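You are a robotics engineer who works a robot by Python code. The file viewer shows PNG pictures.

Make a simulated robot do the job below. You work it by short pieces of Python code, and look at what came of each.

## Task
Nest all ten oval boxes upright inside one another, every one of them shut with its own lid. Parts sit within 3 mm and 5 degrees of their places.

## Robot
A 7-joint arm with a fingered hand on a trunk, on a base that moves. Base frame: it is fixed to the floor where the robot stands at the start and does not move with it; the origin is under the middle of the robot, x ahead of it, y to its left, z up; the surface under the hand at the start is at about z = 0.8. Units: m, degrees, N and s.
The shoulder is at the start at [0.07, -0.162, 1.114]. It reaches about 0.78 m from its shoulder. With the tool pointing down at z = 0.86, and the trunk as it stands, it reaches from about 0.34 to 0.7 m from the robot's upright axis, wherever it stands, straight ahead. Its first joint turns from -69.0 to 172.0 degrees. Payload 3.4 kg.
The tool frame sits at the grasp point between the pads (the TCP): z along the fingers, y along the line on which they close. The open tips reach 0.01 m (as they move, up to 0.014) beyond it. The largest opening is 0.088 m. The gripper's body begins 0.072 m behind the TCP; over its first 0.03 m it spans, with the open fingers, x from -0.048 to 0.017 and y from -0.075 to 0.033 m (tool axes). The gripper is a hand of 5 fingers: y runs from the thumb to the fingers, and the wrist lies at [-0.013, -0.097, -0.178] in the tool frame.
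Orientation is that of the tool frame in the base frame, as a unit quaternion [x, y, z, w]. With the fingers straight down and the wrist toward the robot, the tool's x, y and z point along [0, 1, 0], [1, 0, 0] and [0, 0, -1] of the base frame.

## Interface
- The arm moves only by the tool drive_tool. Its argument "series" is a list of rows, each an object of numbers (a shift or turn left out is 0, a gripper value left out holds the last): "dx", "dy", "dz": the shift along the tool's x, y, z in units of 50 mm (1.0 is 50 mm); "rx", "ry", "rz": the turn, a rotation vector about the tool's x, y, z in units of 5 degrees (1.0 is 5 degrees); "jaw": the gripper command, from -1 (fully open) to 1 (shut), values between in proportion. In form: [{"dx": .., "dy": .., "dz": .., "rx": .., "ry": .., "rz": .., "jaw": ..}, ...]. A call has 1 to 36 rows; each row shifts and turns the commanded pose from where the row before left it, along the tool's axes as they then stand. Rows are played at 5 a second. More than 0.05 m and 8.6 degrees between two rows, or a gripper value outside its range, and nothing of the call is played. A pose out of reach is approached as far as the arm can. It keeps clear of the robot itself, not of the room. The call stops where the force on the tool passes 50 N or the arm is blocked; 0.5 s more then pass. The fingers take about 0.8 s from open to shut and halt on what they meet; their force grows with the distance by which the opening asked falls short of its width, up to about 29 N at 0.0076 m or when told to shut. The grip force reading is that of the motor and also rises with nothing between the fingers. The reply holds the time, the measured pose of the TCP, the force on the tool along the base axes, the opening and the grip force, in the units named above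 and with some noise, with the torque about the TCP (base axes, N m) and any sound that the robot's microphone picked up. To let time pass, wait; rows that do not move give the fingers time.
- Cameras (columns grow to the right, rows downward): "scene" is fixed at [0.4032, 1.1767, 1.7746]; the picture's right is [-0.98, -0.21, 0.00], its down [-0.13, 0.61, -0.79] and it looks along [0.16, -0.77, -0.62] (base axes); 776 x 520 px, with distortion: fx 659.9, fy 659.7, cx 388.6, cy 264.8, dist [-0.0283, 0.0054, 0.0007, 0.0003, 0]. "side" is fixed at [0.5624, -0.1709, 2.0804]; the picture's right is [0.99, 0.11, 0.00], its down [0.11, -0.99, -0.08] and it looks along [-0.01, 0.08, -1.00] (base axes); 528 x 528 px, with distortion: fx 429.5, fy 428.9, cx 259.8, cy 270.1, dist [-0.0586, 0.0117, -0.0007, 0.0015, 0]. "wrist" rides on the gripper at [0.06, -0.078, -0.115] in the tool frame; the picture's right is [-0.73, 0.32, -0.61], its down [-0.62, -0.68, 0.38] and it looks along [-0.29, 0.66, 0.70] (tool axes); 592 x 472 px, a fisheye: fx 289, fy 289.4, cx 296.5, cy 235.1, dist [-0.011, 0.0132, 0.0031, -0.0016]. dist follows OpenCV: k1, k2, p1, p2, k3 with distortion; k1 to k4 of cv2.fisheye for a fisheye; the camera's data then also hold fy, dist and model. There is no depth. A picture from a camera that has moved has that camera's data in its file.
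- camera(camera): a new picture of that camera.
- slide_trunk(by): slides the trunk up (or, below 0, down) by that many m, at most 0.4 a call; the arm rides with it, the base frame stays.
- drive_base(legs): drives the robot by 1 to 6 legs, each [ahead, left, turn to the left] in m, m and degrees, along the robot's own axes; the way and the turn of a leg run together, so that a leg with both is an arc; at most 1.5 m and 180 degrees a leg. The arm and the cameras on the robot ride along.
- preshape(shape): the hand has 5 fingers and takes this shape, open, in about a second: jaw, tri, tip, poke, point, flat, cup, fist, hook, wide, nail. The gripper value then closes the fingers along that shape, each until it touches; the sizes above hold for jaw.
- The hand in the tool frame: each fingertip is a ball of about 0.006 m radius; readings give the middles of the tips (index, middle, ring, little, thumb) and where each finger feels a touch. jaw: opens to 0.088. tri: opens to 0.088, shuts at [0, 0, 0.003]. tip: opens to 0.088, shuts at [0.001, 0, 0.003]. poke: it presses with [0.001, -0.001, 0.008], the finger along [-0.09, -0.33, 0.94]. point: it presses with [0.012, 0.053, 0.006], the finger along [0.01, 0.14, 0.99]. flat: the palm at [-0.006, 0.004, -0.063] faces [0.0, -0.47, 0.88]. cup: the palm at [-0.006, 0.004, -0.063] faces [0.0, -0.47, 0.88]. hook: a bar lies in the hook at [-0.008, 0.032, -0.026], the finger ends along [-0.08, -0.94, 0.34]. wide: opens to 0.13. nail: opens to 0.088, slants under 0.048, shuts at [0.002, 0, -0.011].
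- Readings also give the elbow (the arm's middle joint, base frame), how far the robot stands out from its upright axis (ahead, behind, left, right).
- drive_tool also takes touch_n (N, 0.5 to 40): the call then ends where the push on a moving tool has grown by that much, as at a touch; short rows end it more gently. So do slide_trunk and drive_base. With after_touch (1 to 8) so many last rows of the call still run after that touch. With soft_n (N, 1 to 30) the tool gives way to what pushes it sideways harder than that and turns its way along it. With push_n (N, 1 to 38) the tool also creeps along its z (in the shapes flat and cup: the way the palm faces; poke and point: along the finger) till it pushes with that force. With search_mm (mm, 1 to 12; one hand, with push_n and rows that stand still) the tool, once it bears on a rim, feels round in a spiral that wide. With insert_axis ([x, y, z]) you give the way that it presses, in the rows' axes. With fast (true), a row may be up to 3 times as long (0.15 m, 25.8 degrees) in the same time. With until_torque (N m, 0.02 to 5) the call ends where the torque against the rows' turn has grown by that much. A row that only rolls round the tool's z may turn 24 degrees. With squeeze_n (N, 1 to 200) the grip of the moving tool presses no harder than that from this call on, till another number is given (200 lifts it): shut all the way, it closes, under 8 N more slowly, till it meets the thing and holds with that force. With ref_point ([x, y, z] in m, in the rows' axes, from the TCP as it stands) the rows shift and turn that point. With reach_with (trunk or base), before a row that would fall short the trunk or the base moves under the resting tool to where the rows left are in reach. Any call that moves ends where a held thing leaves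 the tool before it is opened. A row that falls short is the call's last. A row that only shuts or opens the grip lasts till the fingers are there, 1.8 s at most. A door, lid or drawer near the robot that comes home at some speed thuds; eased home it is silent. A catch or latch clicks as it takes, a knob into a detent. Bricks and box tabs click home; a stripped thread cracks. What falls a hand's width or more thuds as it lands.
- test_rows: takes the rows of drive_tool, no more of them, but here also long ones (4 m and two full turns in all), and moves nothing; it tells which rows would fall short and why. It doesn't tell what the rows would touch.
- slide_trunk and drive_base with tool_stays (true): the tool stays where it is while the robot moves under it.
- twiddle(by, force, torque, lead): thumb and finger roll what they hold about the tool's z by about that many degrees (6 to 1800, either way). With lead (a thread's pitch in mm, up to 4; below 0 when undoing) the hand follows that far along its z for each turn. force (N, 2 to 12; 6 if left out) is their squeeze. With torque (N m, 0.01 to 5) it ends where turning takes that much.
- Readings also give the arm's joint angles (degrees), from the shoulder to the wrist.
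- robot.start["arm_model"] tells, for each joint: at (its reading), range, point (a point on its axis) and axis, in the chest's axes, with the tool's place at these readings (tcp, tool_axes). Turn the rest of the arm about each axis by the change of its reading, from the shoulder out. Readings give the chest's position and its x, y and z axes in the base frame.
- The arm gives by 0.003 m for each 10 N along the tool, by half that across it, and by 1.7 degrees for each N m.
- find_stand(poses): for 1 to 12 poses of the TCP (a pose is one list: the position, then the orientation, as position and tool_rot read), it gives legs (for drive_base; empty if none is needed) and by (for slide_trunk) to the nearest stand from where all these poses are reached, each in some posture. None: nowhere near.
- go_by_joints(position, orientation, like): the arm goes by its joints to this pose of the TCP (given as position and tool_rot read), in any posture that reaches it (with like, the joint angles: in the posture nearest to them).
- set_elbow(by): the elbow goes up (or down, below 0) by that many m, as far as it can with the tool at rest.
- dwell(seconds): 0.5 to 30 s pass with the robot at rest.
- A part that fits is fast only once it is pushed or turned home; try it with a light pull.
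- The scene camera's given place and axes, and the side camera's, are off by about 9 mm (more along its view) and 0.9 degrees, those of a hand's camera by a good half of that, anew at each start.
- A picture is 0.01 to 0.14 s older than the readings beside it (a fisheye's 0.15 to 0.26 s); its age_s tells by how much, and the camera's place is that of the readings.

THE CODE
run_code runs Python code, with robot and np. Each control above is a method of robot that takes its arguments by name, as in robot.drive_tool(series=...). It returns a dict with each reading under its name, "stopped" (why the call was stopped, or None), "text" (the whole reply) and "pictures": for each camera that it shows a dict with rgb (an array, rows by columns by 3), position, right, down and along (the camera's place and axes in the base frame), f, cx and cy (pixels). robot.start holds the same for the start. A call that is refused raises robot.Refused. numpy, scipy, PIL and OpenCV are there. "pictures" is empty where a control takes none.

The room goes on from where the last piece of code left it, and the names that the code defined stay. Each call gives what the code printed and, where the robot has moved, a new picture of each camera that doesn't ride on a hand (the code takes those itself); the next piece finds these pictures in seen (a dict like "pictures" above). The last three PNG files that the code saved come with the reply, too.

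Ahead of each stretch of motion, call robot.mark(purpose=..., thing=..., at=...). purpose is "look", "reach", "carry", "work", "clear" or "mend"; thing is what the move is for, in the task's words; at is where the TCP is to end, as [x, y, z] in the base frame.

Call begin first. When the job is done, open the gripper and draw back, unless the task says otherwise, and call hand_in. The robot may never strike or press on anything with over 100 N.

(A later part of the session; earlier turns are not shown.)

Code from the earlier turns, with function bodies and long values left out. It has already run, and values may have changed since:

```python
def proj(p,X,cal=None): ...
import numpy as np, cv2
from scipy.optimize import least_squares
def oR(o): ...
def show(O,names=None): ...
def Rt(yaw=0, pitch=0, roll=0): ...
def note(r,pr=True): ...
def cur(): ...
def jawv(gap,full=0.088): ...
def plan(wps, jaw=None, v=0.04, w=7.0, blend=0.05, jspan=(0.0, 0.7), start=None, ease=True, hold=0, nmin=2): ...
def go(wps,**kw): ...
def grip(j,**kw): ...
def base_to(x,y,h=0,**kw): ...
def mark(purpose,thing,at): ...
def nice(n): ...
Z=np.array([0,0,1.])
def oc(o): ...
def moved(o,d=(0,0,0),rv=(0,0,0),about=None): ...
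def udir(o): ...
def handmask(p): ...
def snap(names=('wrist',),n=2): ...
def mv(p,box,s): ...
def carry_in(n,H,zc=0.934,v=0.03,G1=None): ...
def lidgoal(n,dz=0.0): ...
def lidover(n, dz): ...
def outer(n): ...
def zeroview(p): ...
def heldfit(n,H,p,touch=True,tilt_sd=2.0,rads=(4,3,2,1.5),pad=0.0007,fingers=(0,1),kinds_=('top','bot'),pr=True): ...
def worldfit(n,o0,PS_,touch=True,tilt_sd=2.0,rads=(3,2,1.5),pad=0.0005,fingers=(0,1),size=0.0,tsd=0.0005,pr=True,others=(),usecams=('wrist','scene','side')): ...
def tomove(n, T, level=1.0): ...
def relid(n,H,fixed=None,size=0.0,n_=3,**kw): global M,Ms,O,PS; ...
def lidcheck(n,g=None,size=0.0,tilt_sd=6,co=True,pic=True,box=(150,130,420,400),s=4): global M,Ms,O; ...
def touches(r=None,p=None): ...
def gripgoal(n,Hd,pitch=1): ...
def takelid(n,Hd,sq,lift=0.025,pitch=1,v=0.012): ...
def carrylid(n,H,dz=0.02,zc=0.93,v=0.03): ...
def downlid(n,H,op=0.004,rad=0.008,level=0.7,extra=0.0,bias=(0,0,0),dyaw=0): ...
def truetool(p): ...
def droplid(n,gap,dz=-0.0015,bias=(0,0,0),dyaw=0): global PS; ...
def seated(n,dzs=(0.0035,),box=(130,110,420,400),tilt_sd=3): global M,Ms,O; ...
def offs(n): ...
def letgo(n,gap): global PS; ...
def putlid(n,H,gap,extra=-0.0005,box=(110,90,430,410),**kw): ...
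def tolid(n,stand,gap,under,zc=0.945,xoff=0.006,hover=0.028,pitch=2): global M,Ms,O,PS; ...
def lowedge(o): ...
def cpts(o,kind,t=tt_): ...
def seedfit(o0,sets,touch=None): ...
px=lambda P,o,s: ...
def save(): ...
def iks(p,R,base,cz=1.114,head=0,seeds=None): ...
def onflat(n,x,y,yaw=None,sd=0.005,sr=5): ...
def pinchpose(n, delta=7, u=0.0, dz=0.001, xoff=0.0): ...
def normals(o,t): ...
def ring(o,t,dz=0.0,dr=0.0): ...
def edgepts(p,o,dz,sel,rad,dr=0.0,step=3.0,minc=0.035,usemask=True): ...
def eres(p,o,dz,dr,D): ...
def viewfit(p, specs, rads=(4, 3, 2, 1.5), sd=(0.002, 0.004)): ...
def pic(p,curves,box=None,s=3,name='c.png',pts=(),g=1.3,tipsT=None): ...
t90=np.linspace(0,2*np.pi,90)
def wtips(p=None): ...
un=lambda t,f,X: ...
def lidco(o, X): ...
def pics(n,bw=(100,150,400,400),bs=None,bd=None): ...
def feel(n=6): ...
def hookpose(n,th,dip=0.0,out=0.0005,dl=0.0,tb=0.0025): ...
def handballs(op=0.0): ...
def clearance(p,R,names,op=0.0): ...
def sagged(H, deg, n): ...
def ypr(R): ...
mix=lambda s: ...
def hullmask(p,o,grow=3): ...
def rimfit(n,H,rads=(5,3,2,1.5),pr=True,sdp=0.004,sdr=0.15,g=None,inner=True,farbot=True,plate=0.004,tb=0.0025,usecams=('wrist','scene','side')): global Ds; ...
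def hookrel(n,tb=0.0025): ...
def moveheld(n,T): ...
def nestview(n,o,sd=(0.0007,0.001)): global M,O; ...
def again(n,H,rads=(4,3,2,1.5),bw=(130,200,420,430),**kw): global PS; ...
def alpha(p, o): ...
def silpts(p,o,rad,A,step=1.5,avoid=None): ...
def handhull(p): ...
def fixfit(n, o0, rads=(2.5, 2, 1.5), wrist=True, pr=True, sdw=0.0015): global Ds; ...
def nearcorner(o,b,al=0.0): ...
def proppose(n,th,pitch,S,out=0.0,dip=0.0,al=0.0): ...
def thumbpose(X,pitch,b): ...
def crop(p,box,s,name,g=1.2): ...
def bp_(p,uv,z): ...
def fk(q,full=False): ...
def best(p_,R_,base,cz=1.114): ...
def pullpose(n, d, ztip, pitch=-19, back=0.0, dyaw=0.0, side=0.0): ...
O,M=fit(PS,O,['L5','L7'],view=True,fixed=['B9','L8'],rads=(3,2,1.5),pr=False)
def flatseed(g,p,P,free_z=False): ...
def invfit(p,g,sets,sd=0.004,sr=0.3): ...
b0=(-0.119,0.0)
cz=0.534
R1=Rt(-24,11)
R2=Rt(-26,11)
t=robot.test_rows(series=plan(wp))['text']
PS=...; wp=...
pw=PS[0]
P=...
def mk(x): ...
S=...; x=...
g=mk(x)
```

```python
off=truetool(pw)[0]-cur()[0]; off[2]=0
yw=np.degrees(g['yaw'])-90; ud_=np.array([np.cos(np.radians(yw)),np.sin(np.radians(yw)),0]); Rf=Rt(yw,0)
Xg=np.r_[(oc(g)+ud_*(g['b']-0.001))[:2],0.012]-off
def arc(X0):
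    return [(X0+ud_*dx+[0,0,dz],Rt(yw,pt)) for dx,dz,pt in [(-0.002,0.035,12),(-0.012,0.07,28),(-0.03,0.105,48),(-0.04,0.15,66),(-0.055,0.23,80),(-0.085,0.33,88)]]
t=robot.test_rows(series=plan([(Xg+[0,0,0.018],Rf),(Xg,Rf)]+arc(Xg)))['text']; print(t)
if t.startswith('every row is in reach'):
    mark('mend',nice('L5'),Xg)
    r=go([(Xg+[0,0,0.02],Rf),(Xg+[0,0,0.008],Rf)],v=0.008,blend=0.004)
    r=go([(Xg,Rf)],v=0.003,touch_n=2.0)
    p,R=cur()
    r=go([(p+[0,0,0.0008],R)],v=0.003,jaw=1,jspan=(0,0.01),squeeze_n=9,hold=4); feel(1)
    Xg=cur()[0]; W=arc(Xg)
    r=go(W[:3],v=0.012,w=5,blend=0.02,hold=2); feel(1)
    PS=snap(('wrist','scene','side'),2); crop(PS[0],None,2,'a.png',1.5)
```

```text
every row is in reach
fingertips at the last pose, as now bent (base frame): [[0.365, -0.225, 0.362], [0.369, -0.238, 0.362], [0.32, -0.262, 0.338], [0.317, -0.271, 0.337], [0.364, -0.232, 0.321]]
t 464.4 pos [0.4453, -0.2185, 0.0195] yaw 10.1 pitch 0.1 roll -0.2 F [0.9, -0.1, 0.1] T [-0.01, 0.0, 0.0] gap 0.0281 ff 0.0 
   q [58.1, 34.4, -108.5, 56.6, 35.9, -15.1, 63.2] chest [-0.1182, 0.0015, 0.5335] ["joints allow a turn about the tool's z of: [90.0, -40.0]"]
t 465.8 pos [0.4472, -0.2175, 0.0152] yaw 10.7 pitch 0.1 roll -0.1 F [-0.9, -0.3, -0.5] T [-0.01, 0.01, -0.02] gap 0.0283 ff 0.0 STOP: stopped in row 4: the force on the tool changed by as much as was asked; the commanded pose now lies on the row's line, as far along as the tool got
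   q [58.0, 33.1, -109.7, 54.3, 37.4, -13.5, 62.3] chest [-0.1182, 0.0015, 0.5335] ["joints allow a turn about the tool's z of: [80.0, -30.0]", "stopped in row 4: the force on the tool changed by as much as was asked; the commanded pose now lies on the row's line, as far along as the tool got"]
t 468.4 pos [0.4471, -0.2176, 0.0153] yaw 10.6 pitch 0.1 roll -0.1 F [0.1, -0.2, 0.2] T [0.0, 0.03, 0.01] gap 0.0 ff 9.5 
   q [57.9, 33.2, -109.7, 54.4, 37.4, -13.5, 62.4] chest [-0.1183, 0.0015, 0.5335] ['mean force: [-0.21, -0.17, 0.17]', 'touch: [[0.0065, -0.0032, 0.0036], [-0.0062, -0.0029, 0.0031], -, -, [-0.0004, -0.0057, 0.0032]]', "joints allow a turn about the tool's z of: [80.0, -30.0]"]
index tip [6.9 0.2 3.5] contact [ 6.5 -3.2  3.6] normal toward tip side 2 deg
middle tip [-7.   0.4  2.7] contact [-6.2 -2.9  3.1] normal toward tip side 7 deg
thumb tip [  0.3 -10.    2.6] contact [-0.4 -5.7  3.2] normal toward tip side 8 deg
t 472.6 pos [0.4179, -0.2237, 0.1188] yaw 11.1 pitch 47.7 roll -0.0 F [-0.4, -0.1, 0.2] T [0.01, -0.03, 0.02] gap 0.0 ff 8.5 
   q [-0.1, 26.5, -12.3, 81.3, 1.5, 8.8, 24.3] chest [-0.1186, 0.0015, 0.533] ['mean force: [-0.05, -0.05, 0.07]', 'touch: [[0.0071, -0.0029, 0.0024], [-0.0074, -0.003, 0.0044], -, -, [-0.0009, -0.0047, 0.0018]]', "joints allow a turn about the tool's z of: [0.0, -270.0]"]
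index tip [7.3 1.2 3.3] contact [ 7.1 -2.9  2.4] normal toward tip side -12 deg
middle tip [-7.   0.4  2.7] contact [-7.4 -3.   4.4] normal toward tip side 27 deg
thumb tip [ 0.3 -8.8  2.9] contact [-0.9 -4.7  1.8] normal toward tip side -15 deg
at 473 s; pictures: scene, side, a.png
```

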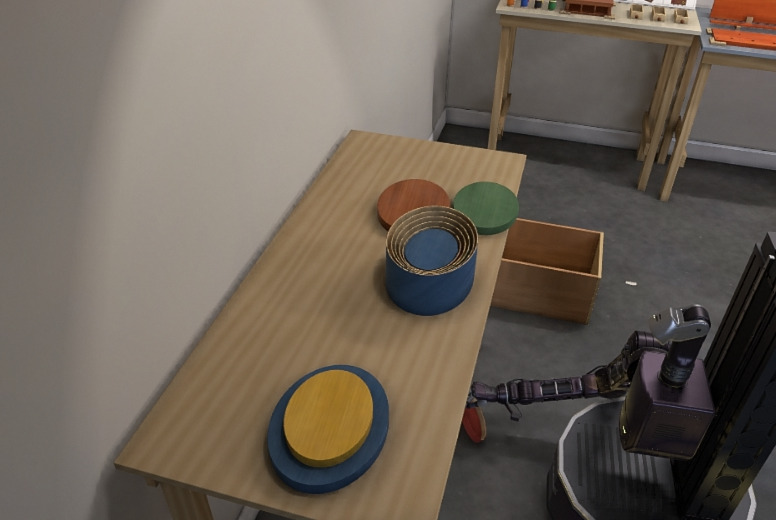

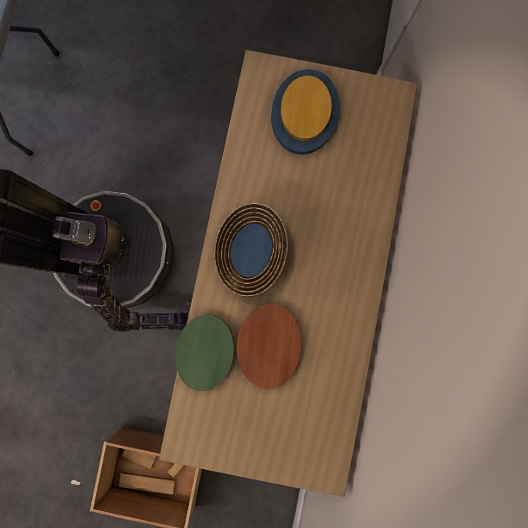

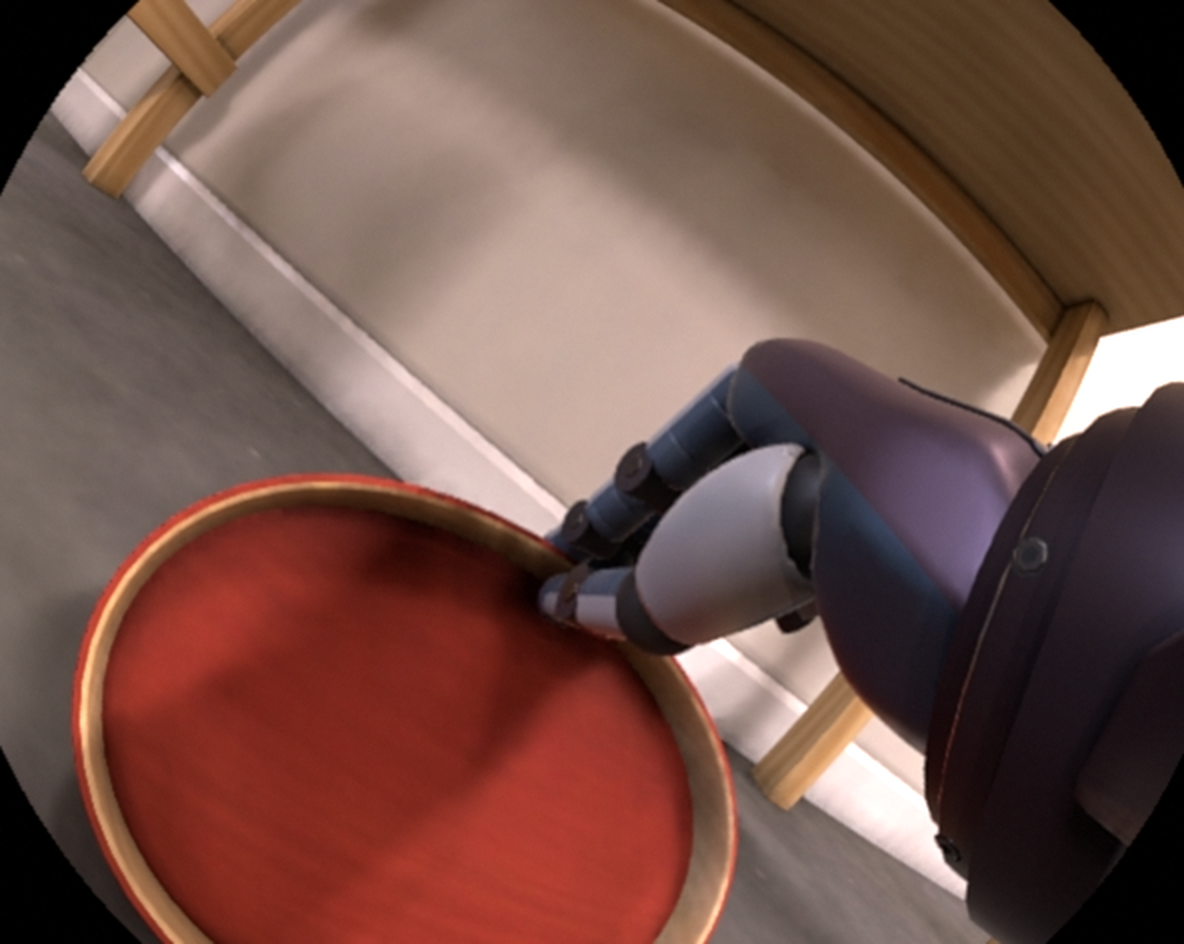

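```python
keys=[((0.455,0.235,0.925),Rt(-5,90)),((0.375,0.24,0.81),Rt(-5,103)),((0.47,-0.008,0.97),Rt(-6,75)),((0.465,-0.006,0.925),Rt(-6,40)),((0.53,-0.04,0.90),Rt(-6,8))]
sd_=[[0,26,-12,81,2,9,24],[10,10,0,70,10,55,0],[30,55,-35,103,4,-42,61]]
for base in [(-0.17,0.30),(-0.13,0.32),(-0.15,0.36),(-0.1,0.36)]:
  for cz in (0.98,1.04,1.10):
    out=[]
    for p_,R_ in keys:
        s=sorted(iks(p_,R_,base,cz,seeds=sd_),key=lambda s:(round(max(s[1],0.002),3),-s[2]))[0]; out.append((s[2] if s[1]<0.002 else -1,int(s[0][1]),int(s[0][5])))
    print(base,cz,out)
```

```text
(-0.17, 0.3) 0.98 [(36, 13, -41), (23, 0, 50), (41, 28, -23), (28, 59, -53), (19, 40, -62)]
(-0.17, 0.3) 1.04 [(34, 14, -47), (19, -3, 62), (45, 24, -13), (33, 57, -48), (23, 41, -58)]
(-0.17, 0.3) 1.1 [(26, 15, -55), (4, -6, 77), (47, 24, -5), (39, 54, -42), (28, 40, -53)]
(-0.13, 0.32) 0.98 [(35, 17, -40), (24, 1, 47), (34, 34, -25), (29, 67, -52), (19, 51, -62)]
(-0.13, 0.32) 1.04 [(37, 18, -44), (22, -1, 59), (37, 28, -15), (34, 66, -47), (22, 51, -59)]
(-0.13, 0.32) 1.1 [(28, 19, -53), (8, -3, 73), (44, 24, -4), (37, 62, -41), (27, 50, -54)]
(-0.15, 0.36) 0.98 [(38, 18, -34), (26, 3, 46), (44, 39, -18), (36, 68, -45), (20, 45, -61)]
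(-0.15, 0.36) 1.04 [(40, 21, -41), (23, 1, 58), (47, 34, -9), (43, 67, -38), (24, 46, -57)]
(-0.15, 0.36) 1.1 [(29, 23, -52), (8, -1, 73), (53, 30, 1), (47, 63, -33), (30, 45, -51)]
(-0.1, 0.36) 0.98 [(26, 22, -38), (27, 4, 45), (32, 41, -22), (31, 78, -45), (19, 58, -62)]
(-0.1, 0.36) 1.04 [(34, 22, -41), (24, 2, 57), (36, 35, -12), (32, 60, -47), (23, 59, -58)]
(-0.1, 0.36) 1.1 [(30, 25, -51), (10, 0, 71), (42, 30, -1), (35, 54, -40), (28, 57, -53)]
at 473 s; pictures: none, as the robot has not moved
```

```python
W2=[W[3],(np.array([0.39,-0.21,0.26]),Rt(4,80)),(np.array([0.36,-0.17,0.45]),Rt(-5,88))]
t=robot.test_rows(series=plan(W2))['text']; print(t)
if t.startswith('every row is in reach'):
    mark('mend',nice('L5'),[0.455,0.235,0.93])
    r=go(W2,v=[0.014,0.022,0.025],w=5,blend=0.04,hold=2); feel(1)
    PS=snap(('wrist','scene','side'),1); crop(PS[0],None,1.5,'b.png',1.5)
    if all(r['touch'][i] is not None for i in (0,4)):
        base_to(-0.15,0.36); feel(1)
        PS=snap(('wrist','scene','side'),2); crop(PS[0],None,1.5,'a.png',1.5)
```

```text
every row is in reach
fingertips at the last pose, as now bent (base frame): [[0.364, -0.163, 0.452], [0.362, -0.177, 0.452], [0.303, -0.187, 0.449], [0.298, -0.195, 0.449], [0.363, -0.17, 0.442]]
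t 477.6 pos [0.36, -0.1699, 0.4508] yaw -4.5 pitch 88.2 roll -0.8 F [0.0, -0.7, -0.4] T [0.0, 0.0, 0.01] gap 0.0 ff 9.3 
   q [-0.8, 27.6, -17.6, 132.5, 99.4, 35.0, -92.0] chest [-0.1187, 0.0015, 0.5338] ['mean force: [-0.01, 0.04, -0.58]', 'touch: [[0.0068, -0.0017, 0.0027], [-0.0066, -0.0022, 0.0047], -, -, [0.0017, -0.004, 0.0027]]', "joints allow a turn about the tool's z of: [0.0, -80.0]"]
index tip [7.  2.6 3.3] contact [ 6.8 -1.7  2.7] normal toward tip side -8 deg
middle tip [-7.5  1.6  3.2] contact [-6.6 -2.2  4.7] normal toward tip side 22 deg
thumb tip [ 0.3 -7.9  1.5] contact [ 1.7 -4.   2.7] normal toward tip side 17 deg
t 480.6 pos [0.3286, 0.1873, 0.452] yaw -4.3 pitch 88.1 roll -0.8 F [-0.2, 0.1, -0.2] T [-0.03, 0.0, 0.02] gap 0.0 ff 9.2 
   q [0.4, 30.4, -20.0, 132.5, 99.6, 38.4, -91.1] chest [-0.1513, 0.3577, 0.5326] ['touch: [[0.0072, -0.0021, 0.0027], [-0.0081, -0.0022, 0.0038], -, -, [0.0013, -0.0055, 0.0037]]']
index tip [7.  2.6 3.3] contact [ 7.2 -2.1  2.7] normal toward tip side -7 deg
middle tip [-7.4  1.3  2.6] contact [-8.1 -2.2  3.8] normal toward tip side 19 deg
thumb tip [ 0.3 -7.9  1.5] contact [ 1.3 -5.5  3.7] normal toward tip side 43 deg
at 481 s; pictures: scene, side, b.png, a.png
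```

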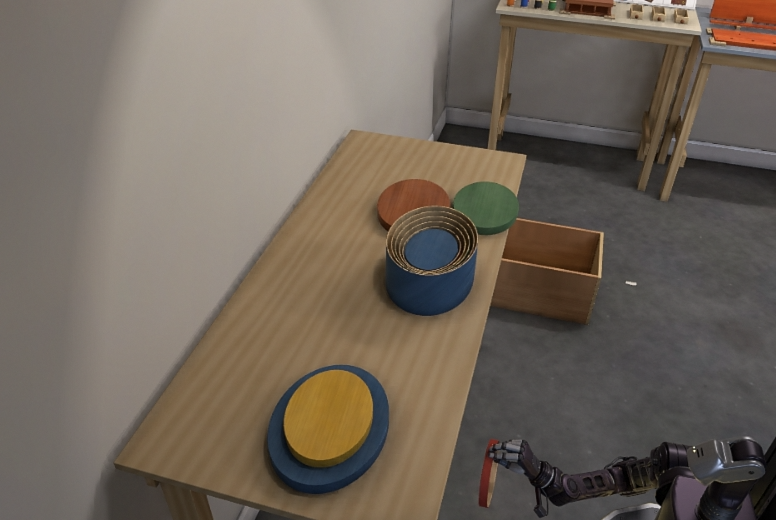

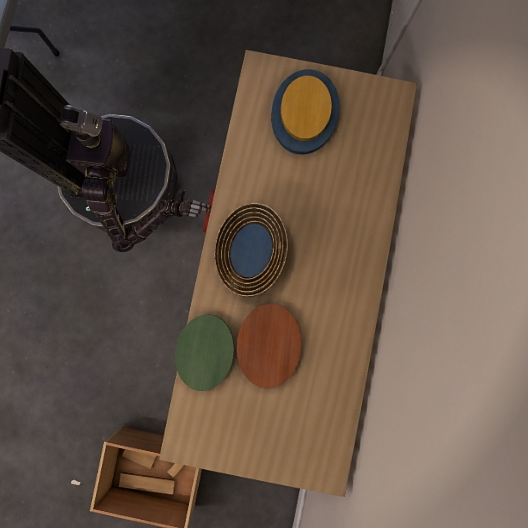

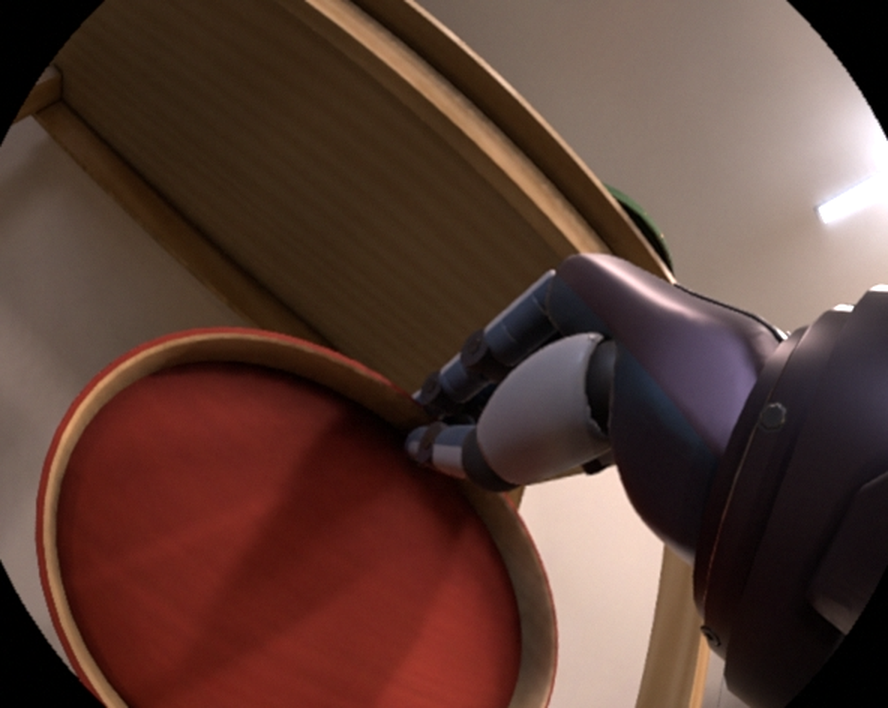

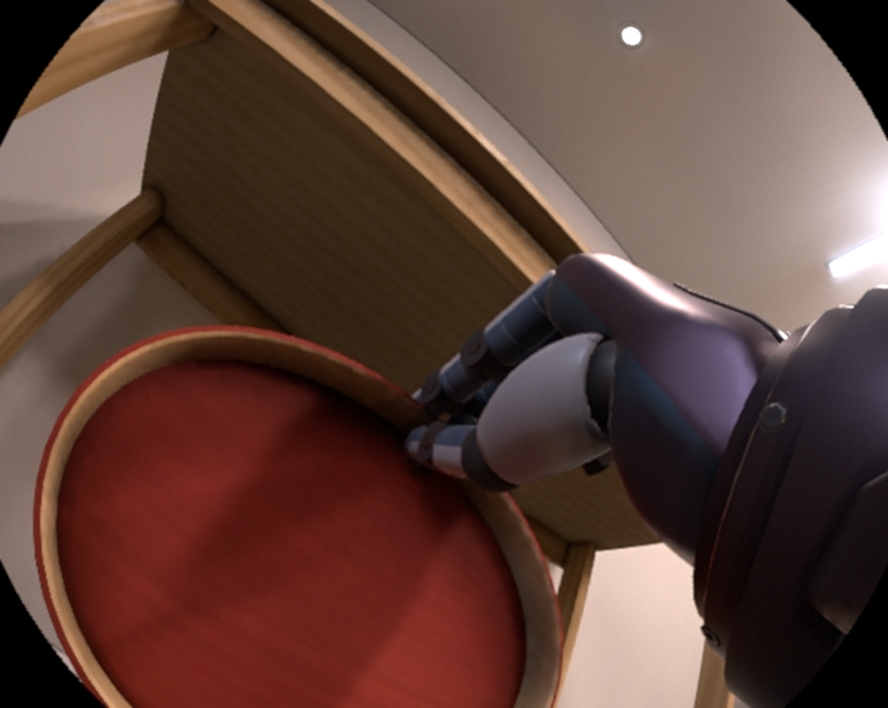

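```python
note(robot.slide_trunk(by=0.4)); note(robot.slide_trunk(by=0.115)); feel(1)
PS=snap(('wrist','scene','side'),2); crop(PS[0],None,1.5,'a.png',1.3)
c=proj(PS[1],cur()[0][None])[0].astype(int); crop(PS[1],(c[0]-70,c[1]-50,c[0]+70,c[1]+90),6,'b.png'); c=proj(PS[2],cur()[0][None])[0].astype(int); crop(PS[2],(c[0]-60,c[1]-60,c[0]+60,c[1]+60),7,'c.png')
```

```text
t 486.2 pos [0.3283, 0.1851, 0.8494] yaw -4.1 pitch 88.0 roll -0.9 F [0.8, 0.3, 0.1] T [0.0, 0.0, 0.01] gap 0.0 ff 9.1 
   q [0.3, 30.3, -20.1, 132.3, 99.3, 38.4, -90.9] chest [-0.1507, 0.3562, 0.9337] ['touch: [[0.0068, -0.0023, 0.0036], [-0.0074, -0.0028, 0.0036], -, -, [-0.0004, -0.0053, 0.0034]]']
t 488.1 pos [0.3288, 0.1855, 0.9658] yaw -4.2 pitch 88.0 roll -1.0 F [-0.1, 0.4, -0.8] T [0.03, 0.0, -0.02] gap 0.0 ff 9.0 
   q [0.2, 30.3, -20.0, 132.4, 99.2, 38.3, -90.8] chest [-0.1509, 0.3547, 1.0483] ['touch: [[0.0071, -0.0023, 0.0026], [-0.0072, -0.0023, 0.0026], -, -, [0.0, -0.0045, 0.0027]]']
index tip [7.3 1.4 3.4] contact [ 7.1 -2.3  2.6] normal toward tip side -12 deg
middle tip [-6.9  0.9  4.8] contact [-7.2 -2.3  2.6] normal toward tip side -35 deg
thumb tip [ 0.3 -7.9  1.5] contact [ 0.  -4.5  2.7] normal toward tip side 19 deg
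at 488 s; pictures: scene, side, a.png, b.png, c.png
```

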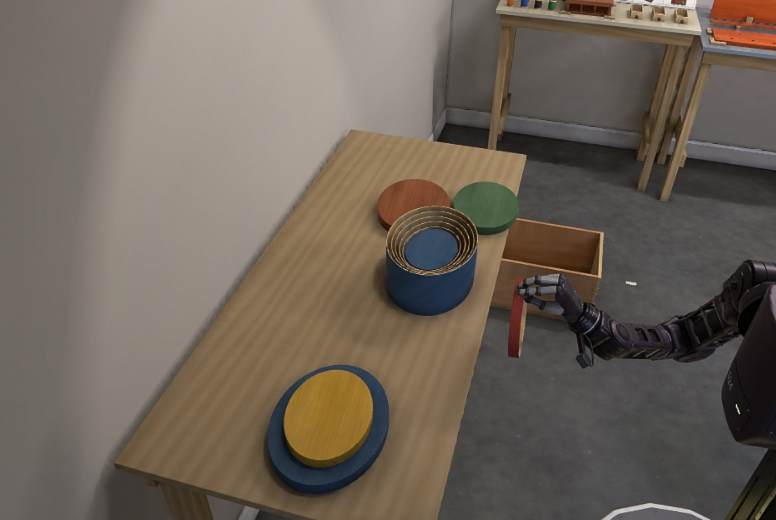

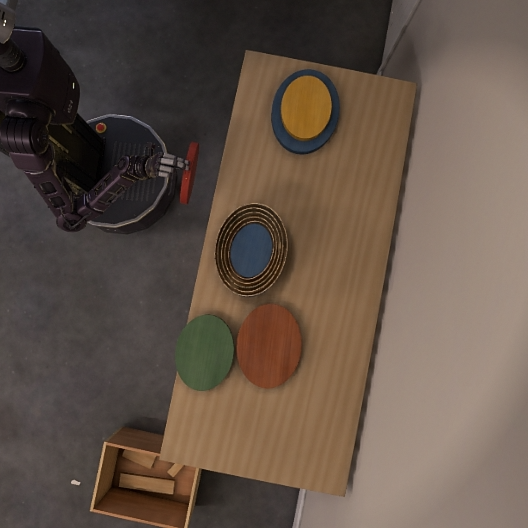

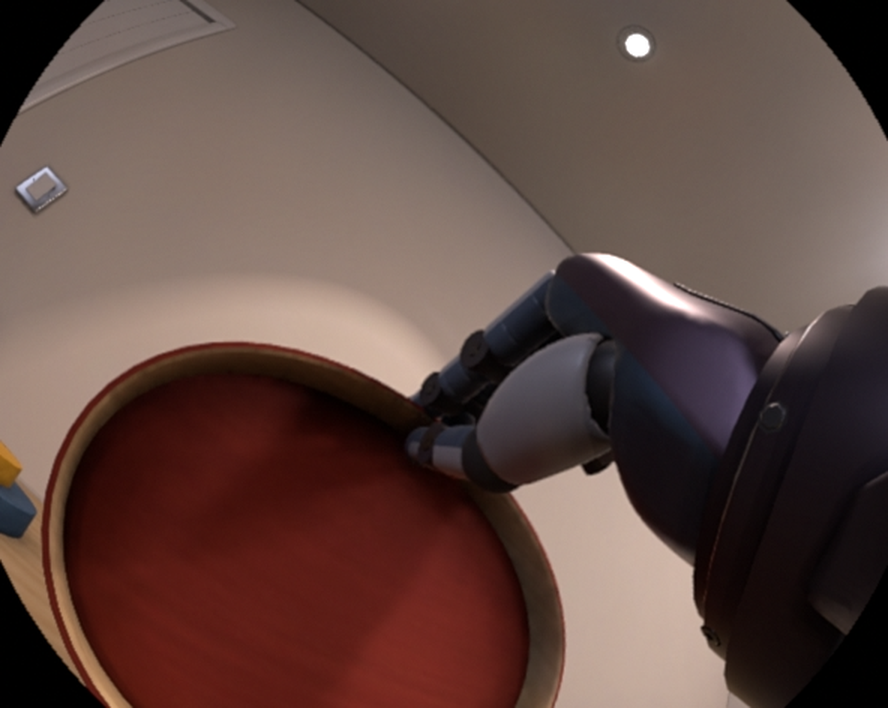

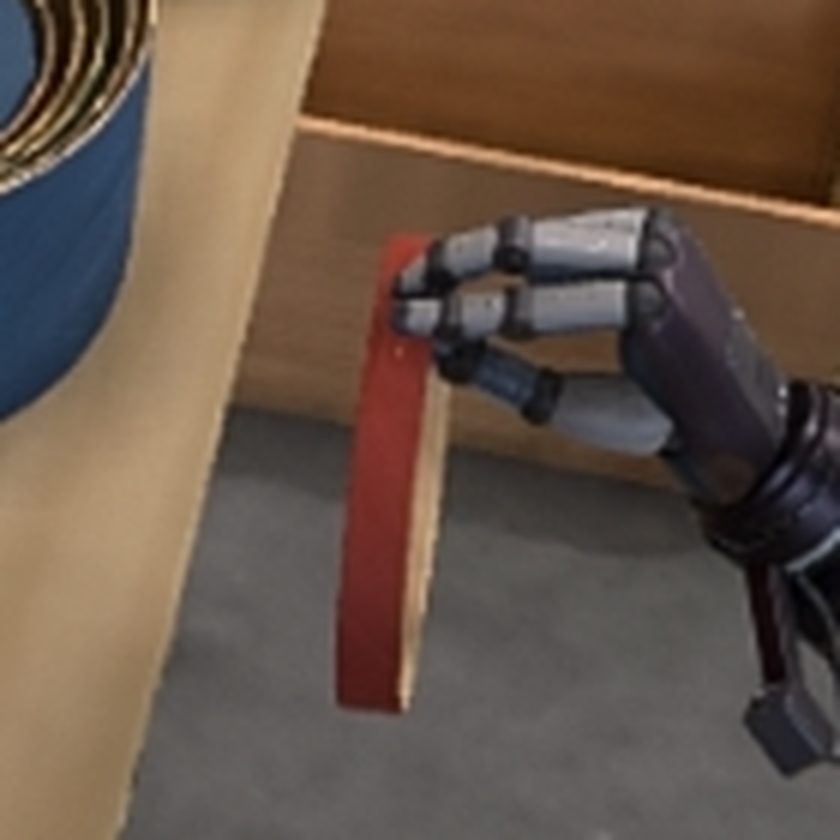

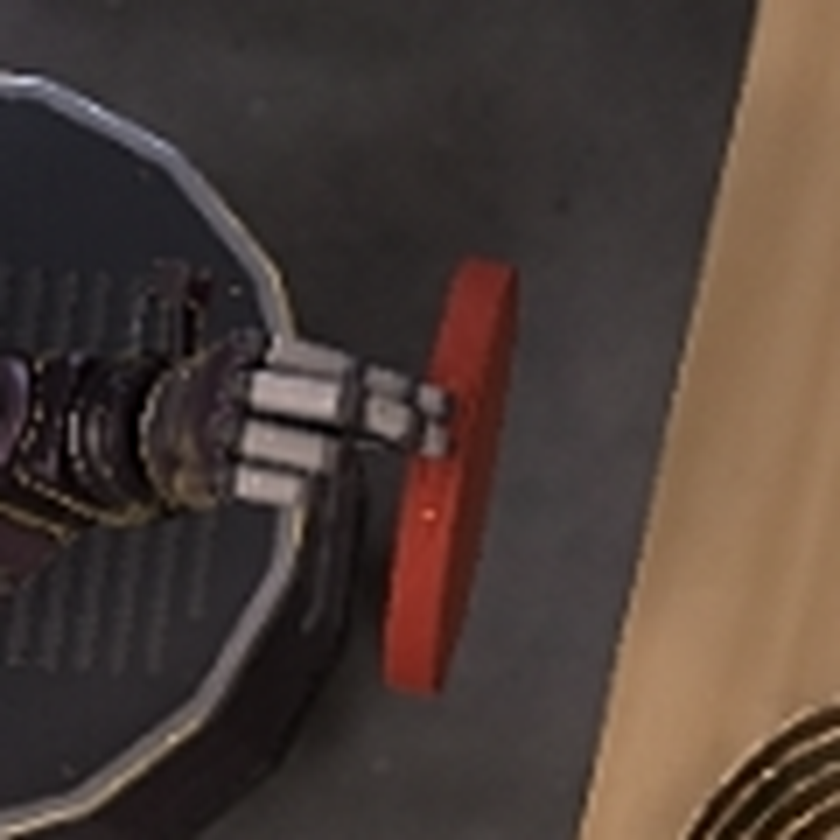

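```python
TA,TB=np.array([0.329,-0.655]),np.array([0.432,0.639]); tl=np.r_[(TB-TA)/np.linalg.norm(TB-TA),0]; tu=np.array([tl[1],-tl[0],0]); TY=np.degrees(np.arctan2(tu[1],tu[0])); TZ=0.7997
def edgept(y): return np.r_[TA+(TB-TA)*(y-TA[1])/(TB[1]-TA[1]),TZ]
# check the edge in the side picture
for y in (0.15,0.24,0.33):
    uv=proj(PS[2],edgept(y)[None])[0]; row=np.asarray(PS[2]['rgb'],float)[int(round(uv[1])),int(uv[0])-5:int(uv[0])+7,0]; mid=(row[:2].mean()+row[-2:].mean())/2; k=np.argmax(row>mid); print(y,TY,round(uv[0],2),round(int(uv[0])-5+k-(row[k]-mid)/(row[k]-row[k-1]),2))
E=edgept(0.24); piv=E+tu*0.103; Wd=0.1344
av=lambda th:-tu*np.cos(np.radians(th))+Z*np.sin(np.radians(th)); nv=lambda th:tu*np.sin(np.radians(th))+Z*np.cos(np.radians(th))
def bandpose(th,pitch,dz=0.0):
    R_=Rt(TY,pitch); return piv+av(th)*(Wd-0.001)+nv(th)*0.0075-R_@np.array([0,-0.0035,0.003])+dz*Z,R_
def tableclear(p,R,op=0.0):
    B=handballs(op); X=p+B[:,:3]@R.T; u=(X-E)@tu; z=X[:,2]-TZ; c=np.hypot(np.minimum(u,0),np.maximum(z,0))-B[:,3]; return round(c.min(),4),np.round(B[c.argmin(),:3],3)
wp=[bandpose(79,101,0.018),bandpose(78,102,0.001),bandpose(70,103),bandpose(62,103),bandpose(55,102)]
for w_ in wp: print(np.round(w_[0],3),tableclear(*w_))
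t=robot.test_rows(series=plan(wp))['text']; print(t)
if t.startswith('every row is in reach'):
    mark('mend',nice('L5'),wp[-1][0])
    r=go(wp,v=[0.018,0.006,0.007,0.007,0.007],w=3,blend=0.008,hold=2,squeeze_n=6); feel(1)
    PS=snap(('wrist','scene','side'),2); crop(PS[0],None,1.5,'a.png',1.3)
    c=proj(PS[1],cur()[0][None])[0].astype(int); crop(PS[1],(c[0]-80,c[1]-50,c[0]+60,c[1]+90),6,'b.png'); c=proj(PS[2],cur()[0][None])[0].astype(int); crop(PS[2],(c[0]-60,c[1]-60,c[0]+60,c[1]+60),7,'c.png')
```

```text
0.15 -4.55104237139854 213.85 213.46
0.24 -4.55104237139854 219.82 219.47
0.33 -4.55104237139854 225.72 225.14
[0.481 0.234 0.953] (np.float64(0.0301), array([-0.013, -0.083, -0.152]))
[0.479 0.234 0.936] (np.float64(0.0166), array([ 0.06 , -0.08 , -0.118]))
[0.461 0.235 0.93 ] (np.float64(0.0227), array([ 0.06 , -0.08 , -0.118]))
[0.443 0.237 0.924] (np.float64(0.0351), array([ 0.06 , -0.08 , -0.118]))
[0.429 0.238 0.916] (np.float64(0.049), array([-0.012, -0.055, -0.1  ]))
every row is in reach
fingertips at the last pose, as now bent (base frame): [[0.432, 0.247, 0.918], [0.432, 0.232, 0.918], [0.374, 0.221, 0.901], [0.37, 0.213, 0.9], [0.432, 0.239, 0.909]]
t 492.7 pos [0.4262, 0.239, 0.9202] yaw 175.2 pitch 77.2 roll -179.7 F [-2.2, 0.2, 8.0] T [0.02, -0.11, 0.0] gap 0.0 ff 6.3 
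   q [22.3, 21.6, -37.7, 90.1, 60.2, 55.4, -50.4] chest [-0.1525, 0.3569, 1.0494] ['mean force: [-3.41, -0.26, 7.51]', 'touch: [[0.0063, 0.0005, 0.005], [-0.0067, 0.0002, 0.0058], -, -, [0.0, -0.0024, 0.0005]]', "joints allow a turn about the tool's z of: [100.0, -170.0]"]
index tip [7.5 3.6 4.2] contact [6.3 0.5 5. ] normal toward tip side 14 deg
middle tip [-8.1  3.4  4.5] contact [-6.7  0.2  5.8] normal toward tip side 22 deg
thumb tip [ 0.3 -7.3  1. ] contact [ 0.  -2.4  0.5] normal toward tip side -6 deg
at 493 s; pictures: scene, side, a.png, b.png, c.png
```

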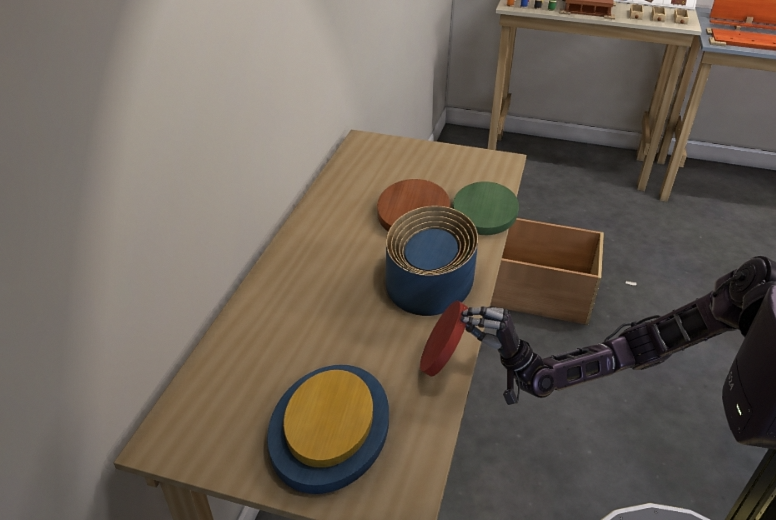

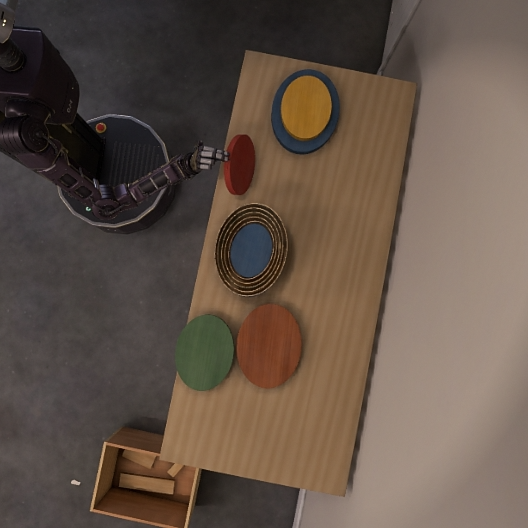

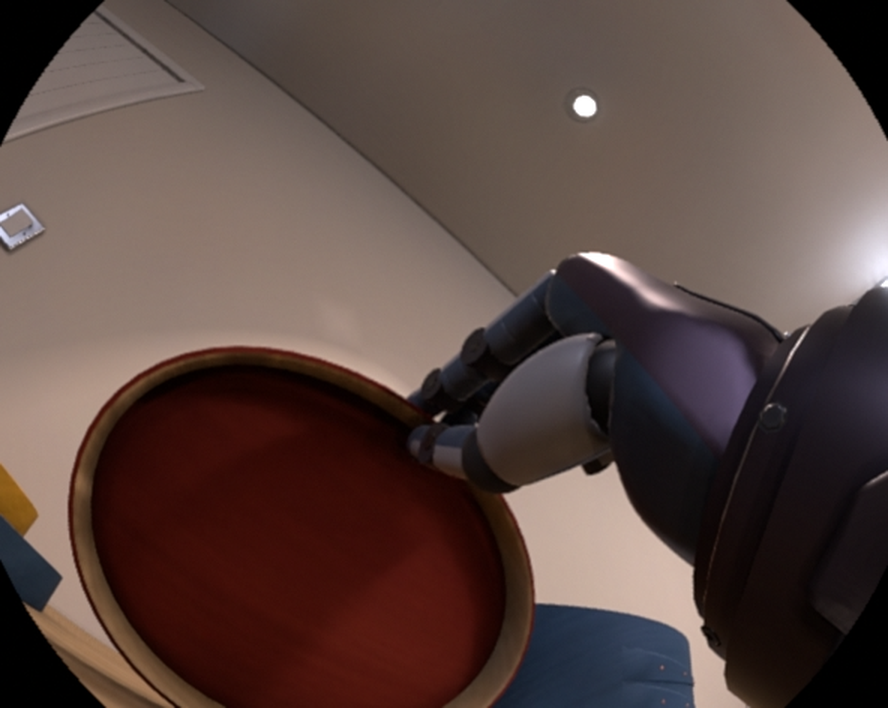

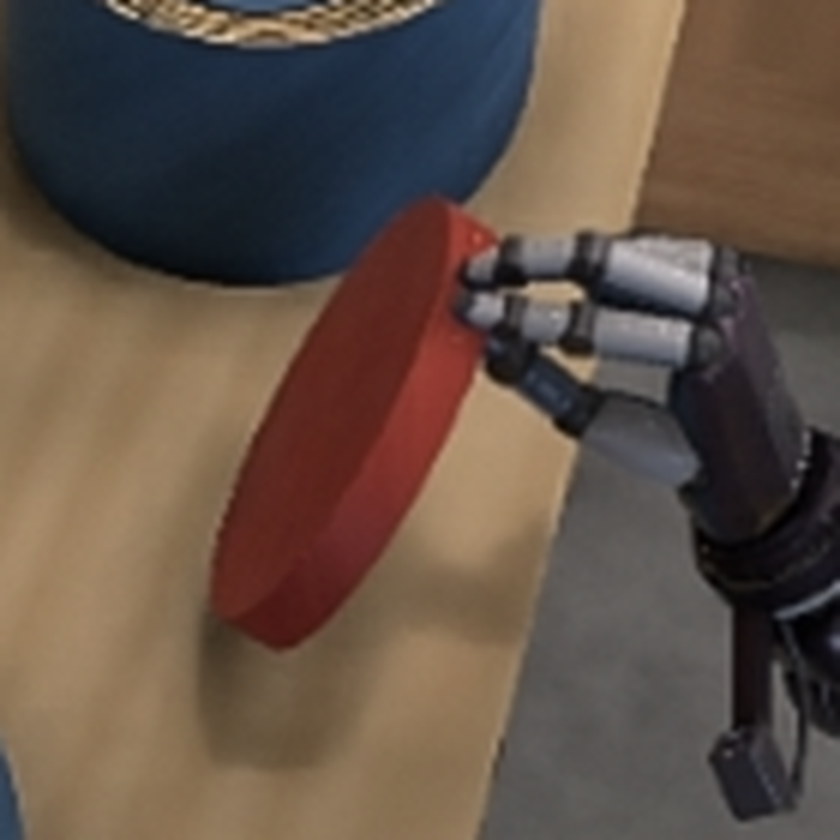

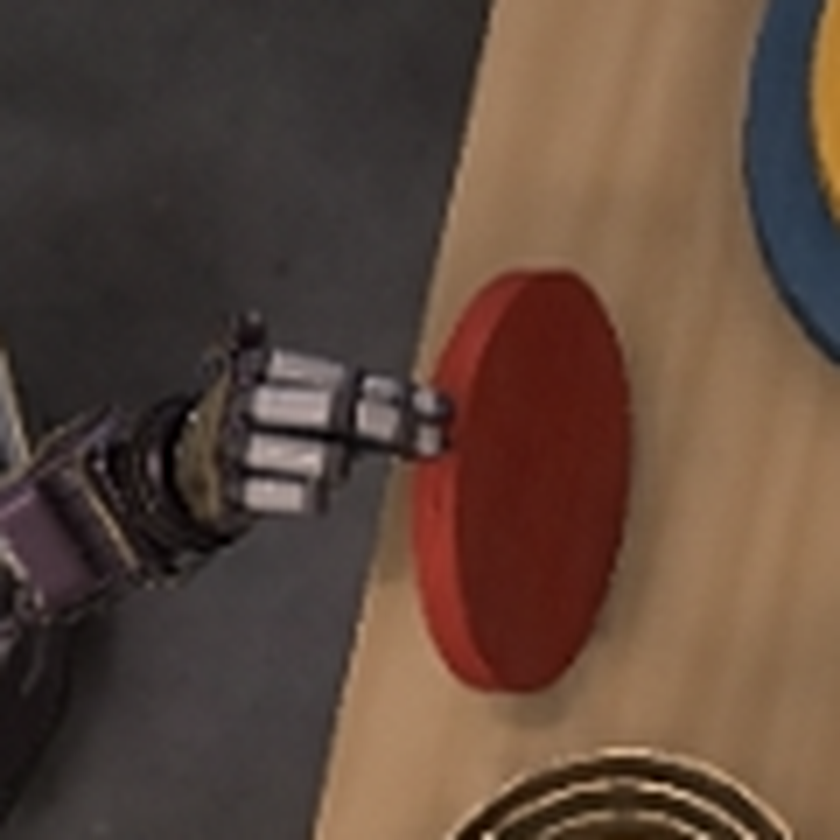

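```python
def leanpose(n,pv,th,yaw=None):
    o=dict(O[n],tx=0.,ty=0.,yaw=np.radians(TY+90 if yaw is None else yaw)); ud=udir(o); c=pv-ud*o['b']; o.update(x=c[0],y=c[1],z=pv[2]+o['h'])
    return moved(o,rv=np.cross(Z,ud)*np.radians(th),about=pv)
def leaninfo(n):
    o=O[n]; nz=oR(o)[:,2]; B=ring(o,np.linspace(0,2*np.pi,721),-o['h']); lo=B[B[:,2].argmin()]; hi=B[B[:,2].argmax()]; tp,tR=truetool(PS[0])
    Rm=oR(o); s=np.sign(Rm[:,1]@tu); C=oc(o)+Rm@np.array([0,-s*(o['b']-0.002),-o['h']])
    print('%s tilt %.1f side %.1f; foot u %.1f l %.1f z %.1f; near inner corner u %.1f z %.1f, in tool'%(n,np.degrees(np.arctan2(nz@tu,nz[2])),np.degrees(np.arcsin(nz@tl)),(lo-E)@tu*1000,(lo-E)@tl*1000,(lo[2]-TZ)*1000,(C-E)@tu*1000,(C[2]-TZ)*1000),np.round(tR.T@(C-tp)*1000,1)); return lo
O['L5']['h']=0.0197
g=leanpose('L5',E+tu*0.097,60); 
H_=fixfit('L5',g,rads=(4,3,2,1.5),wrist=False); lo=leaninfo('L5'); pics('L5',bw=(0,180,400,472)); print(truetool(PS[0])[0]-cur()[0])
```

```text
sc/-0:48(0.06) sc/-20:30(0.05) si/-0:43(0.13) si/-20:29(0.18) wrist shift [0. 0. 0.]
L5: tilt far 61.8, side 4.6; yaw to box 9.2; far inner corner: out -147.2, up -86.2, along 241.2; centre along 234.0
L5 tilt 61.9 side -0.3; foot u 87.2 l -0.1 z -0.6; near inner corner u 24.9 z 115.8, in tool [-2.5 -4.4 -3.3]
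[0.00123603 0.00035522 0.00024846]
at 493 s; pictures: c.png, b.png, a.png
```

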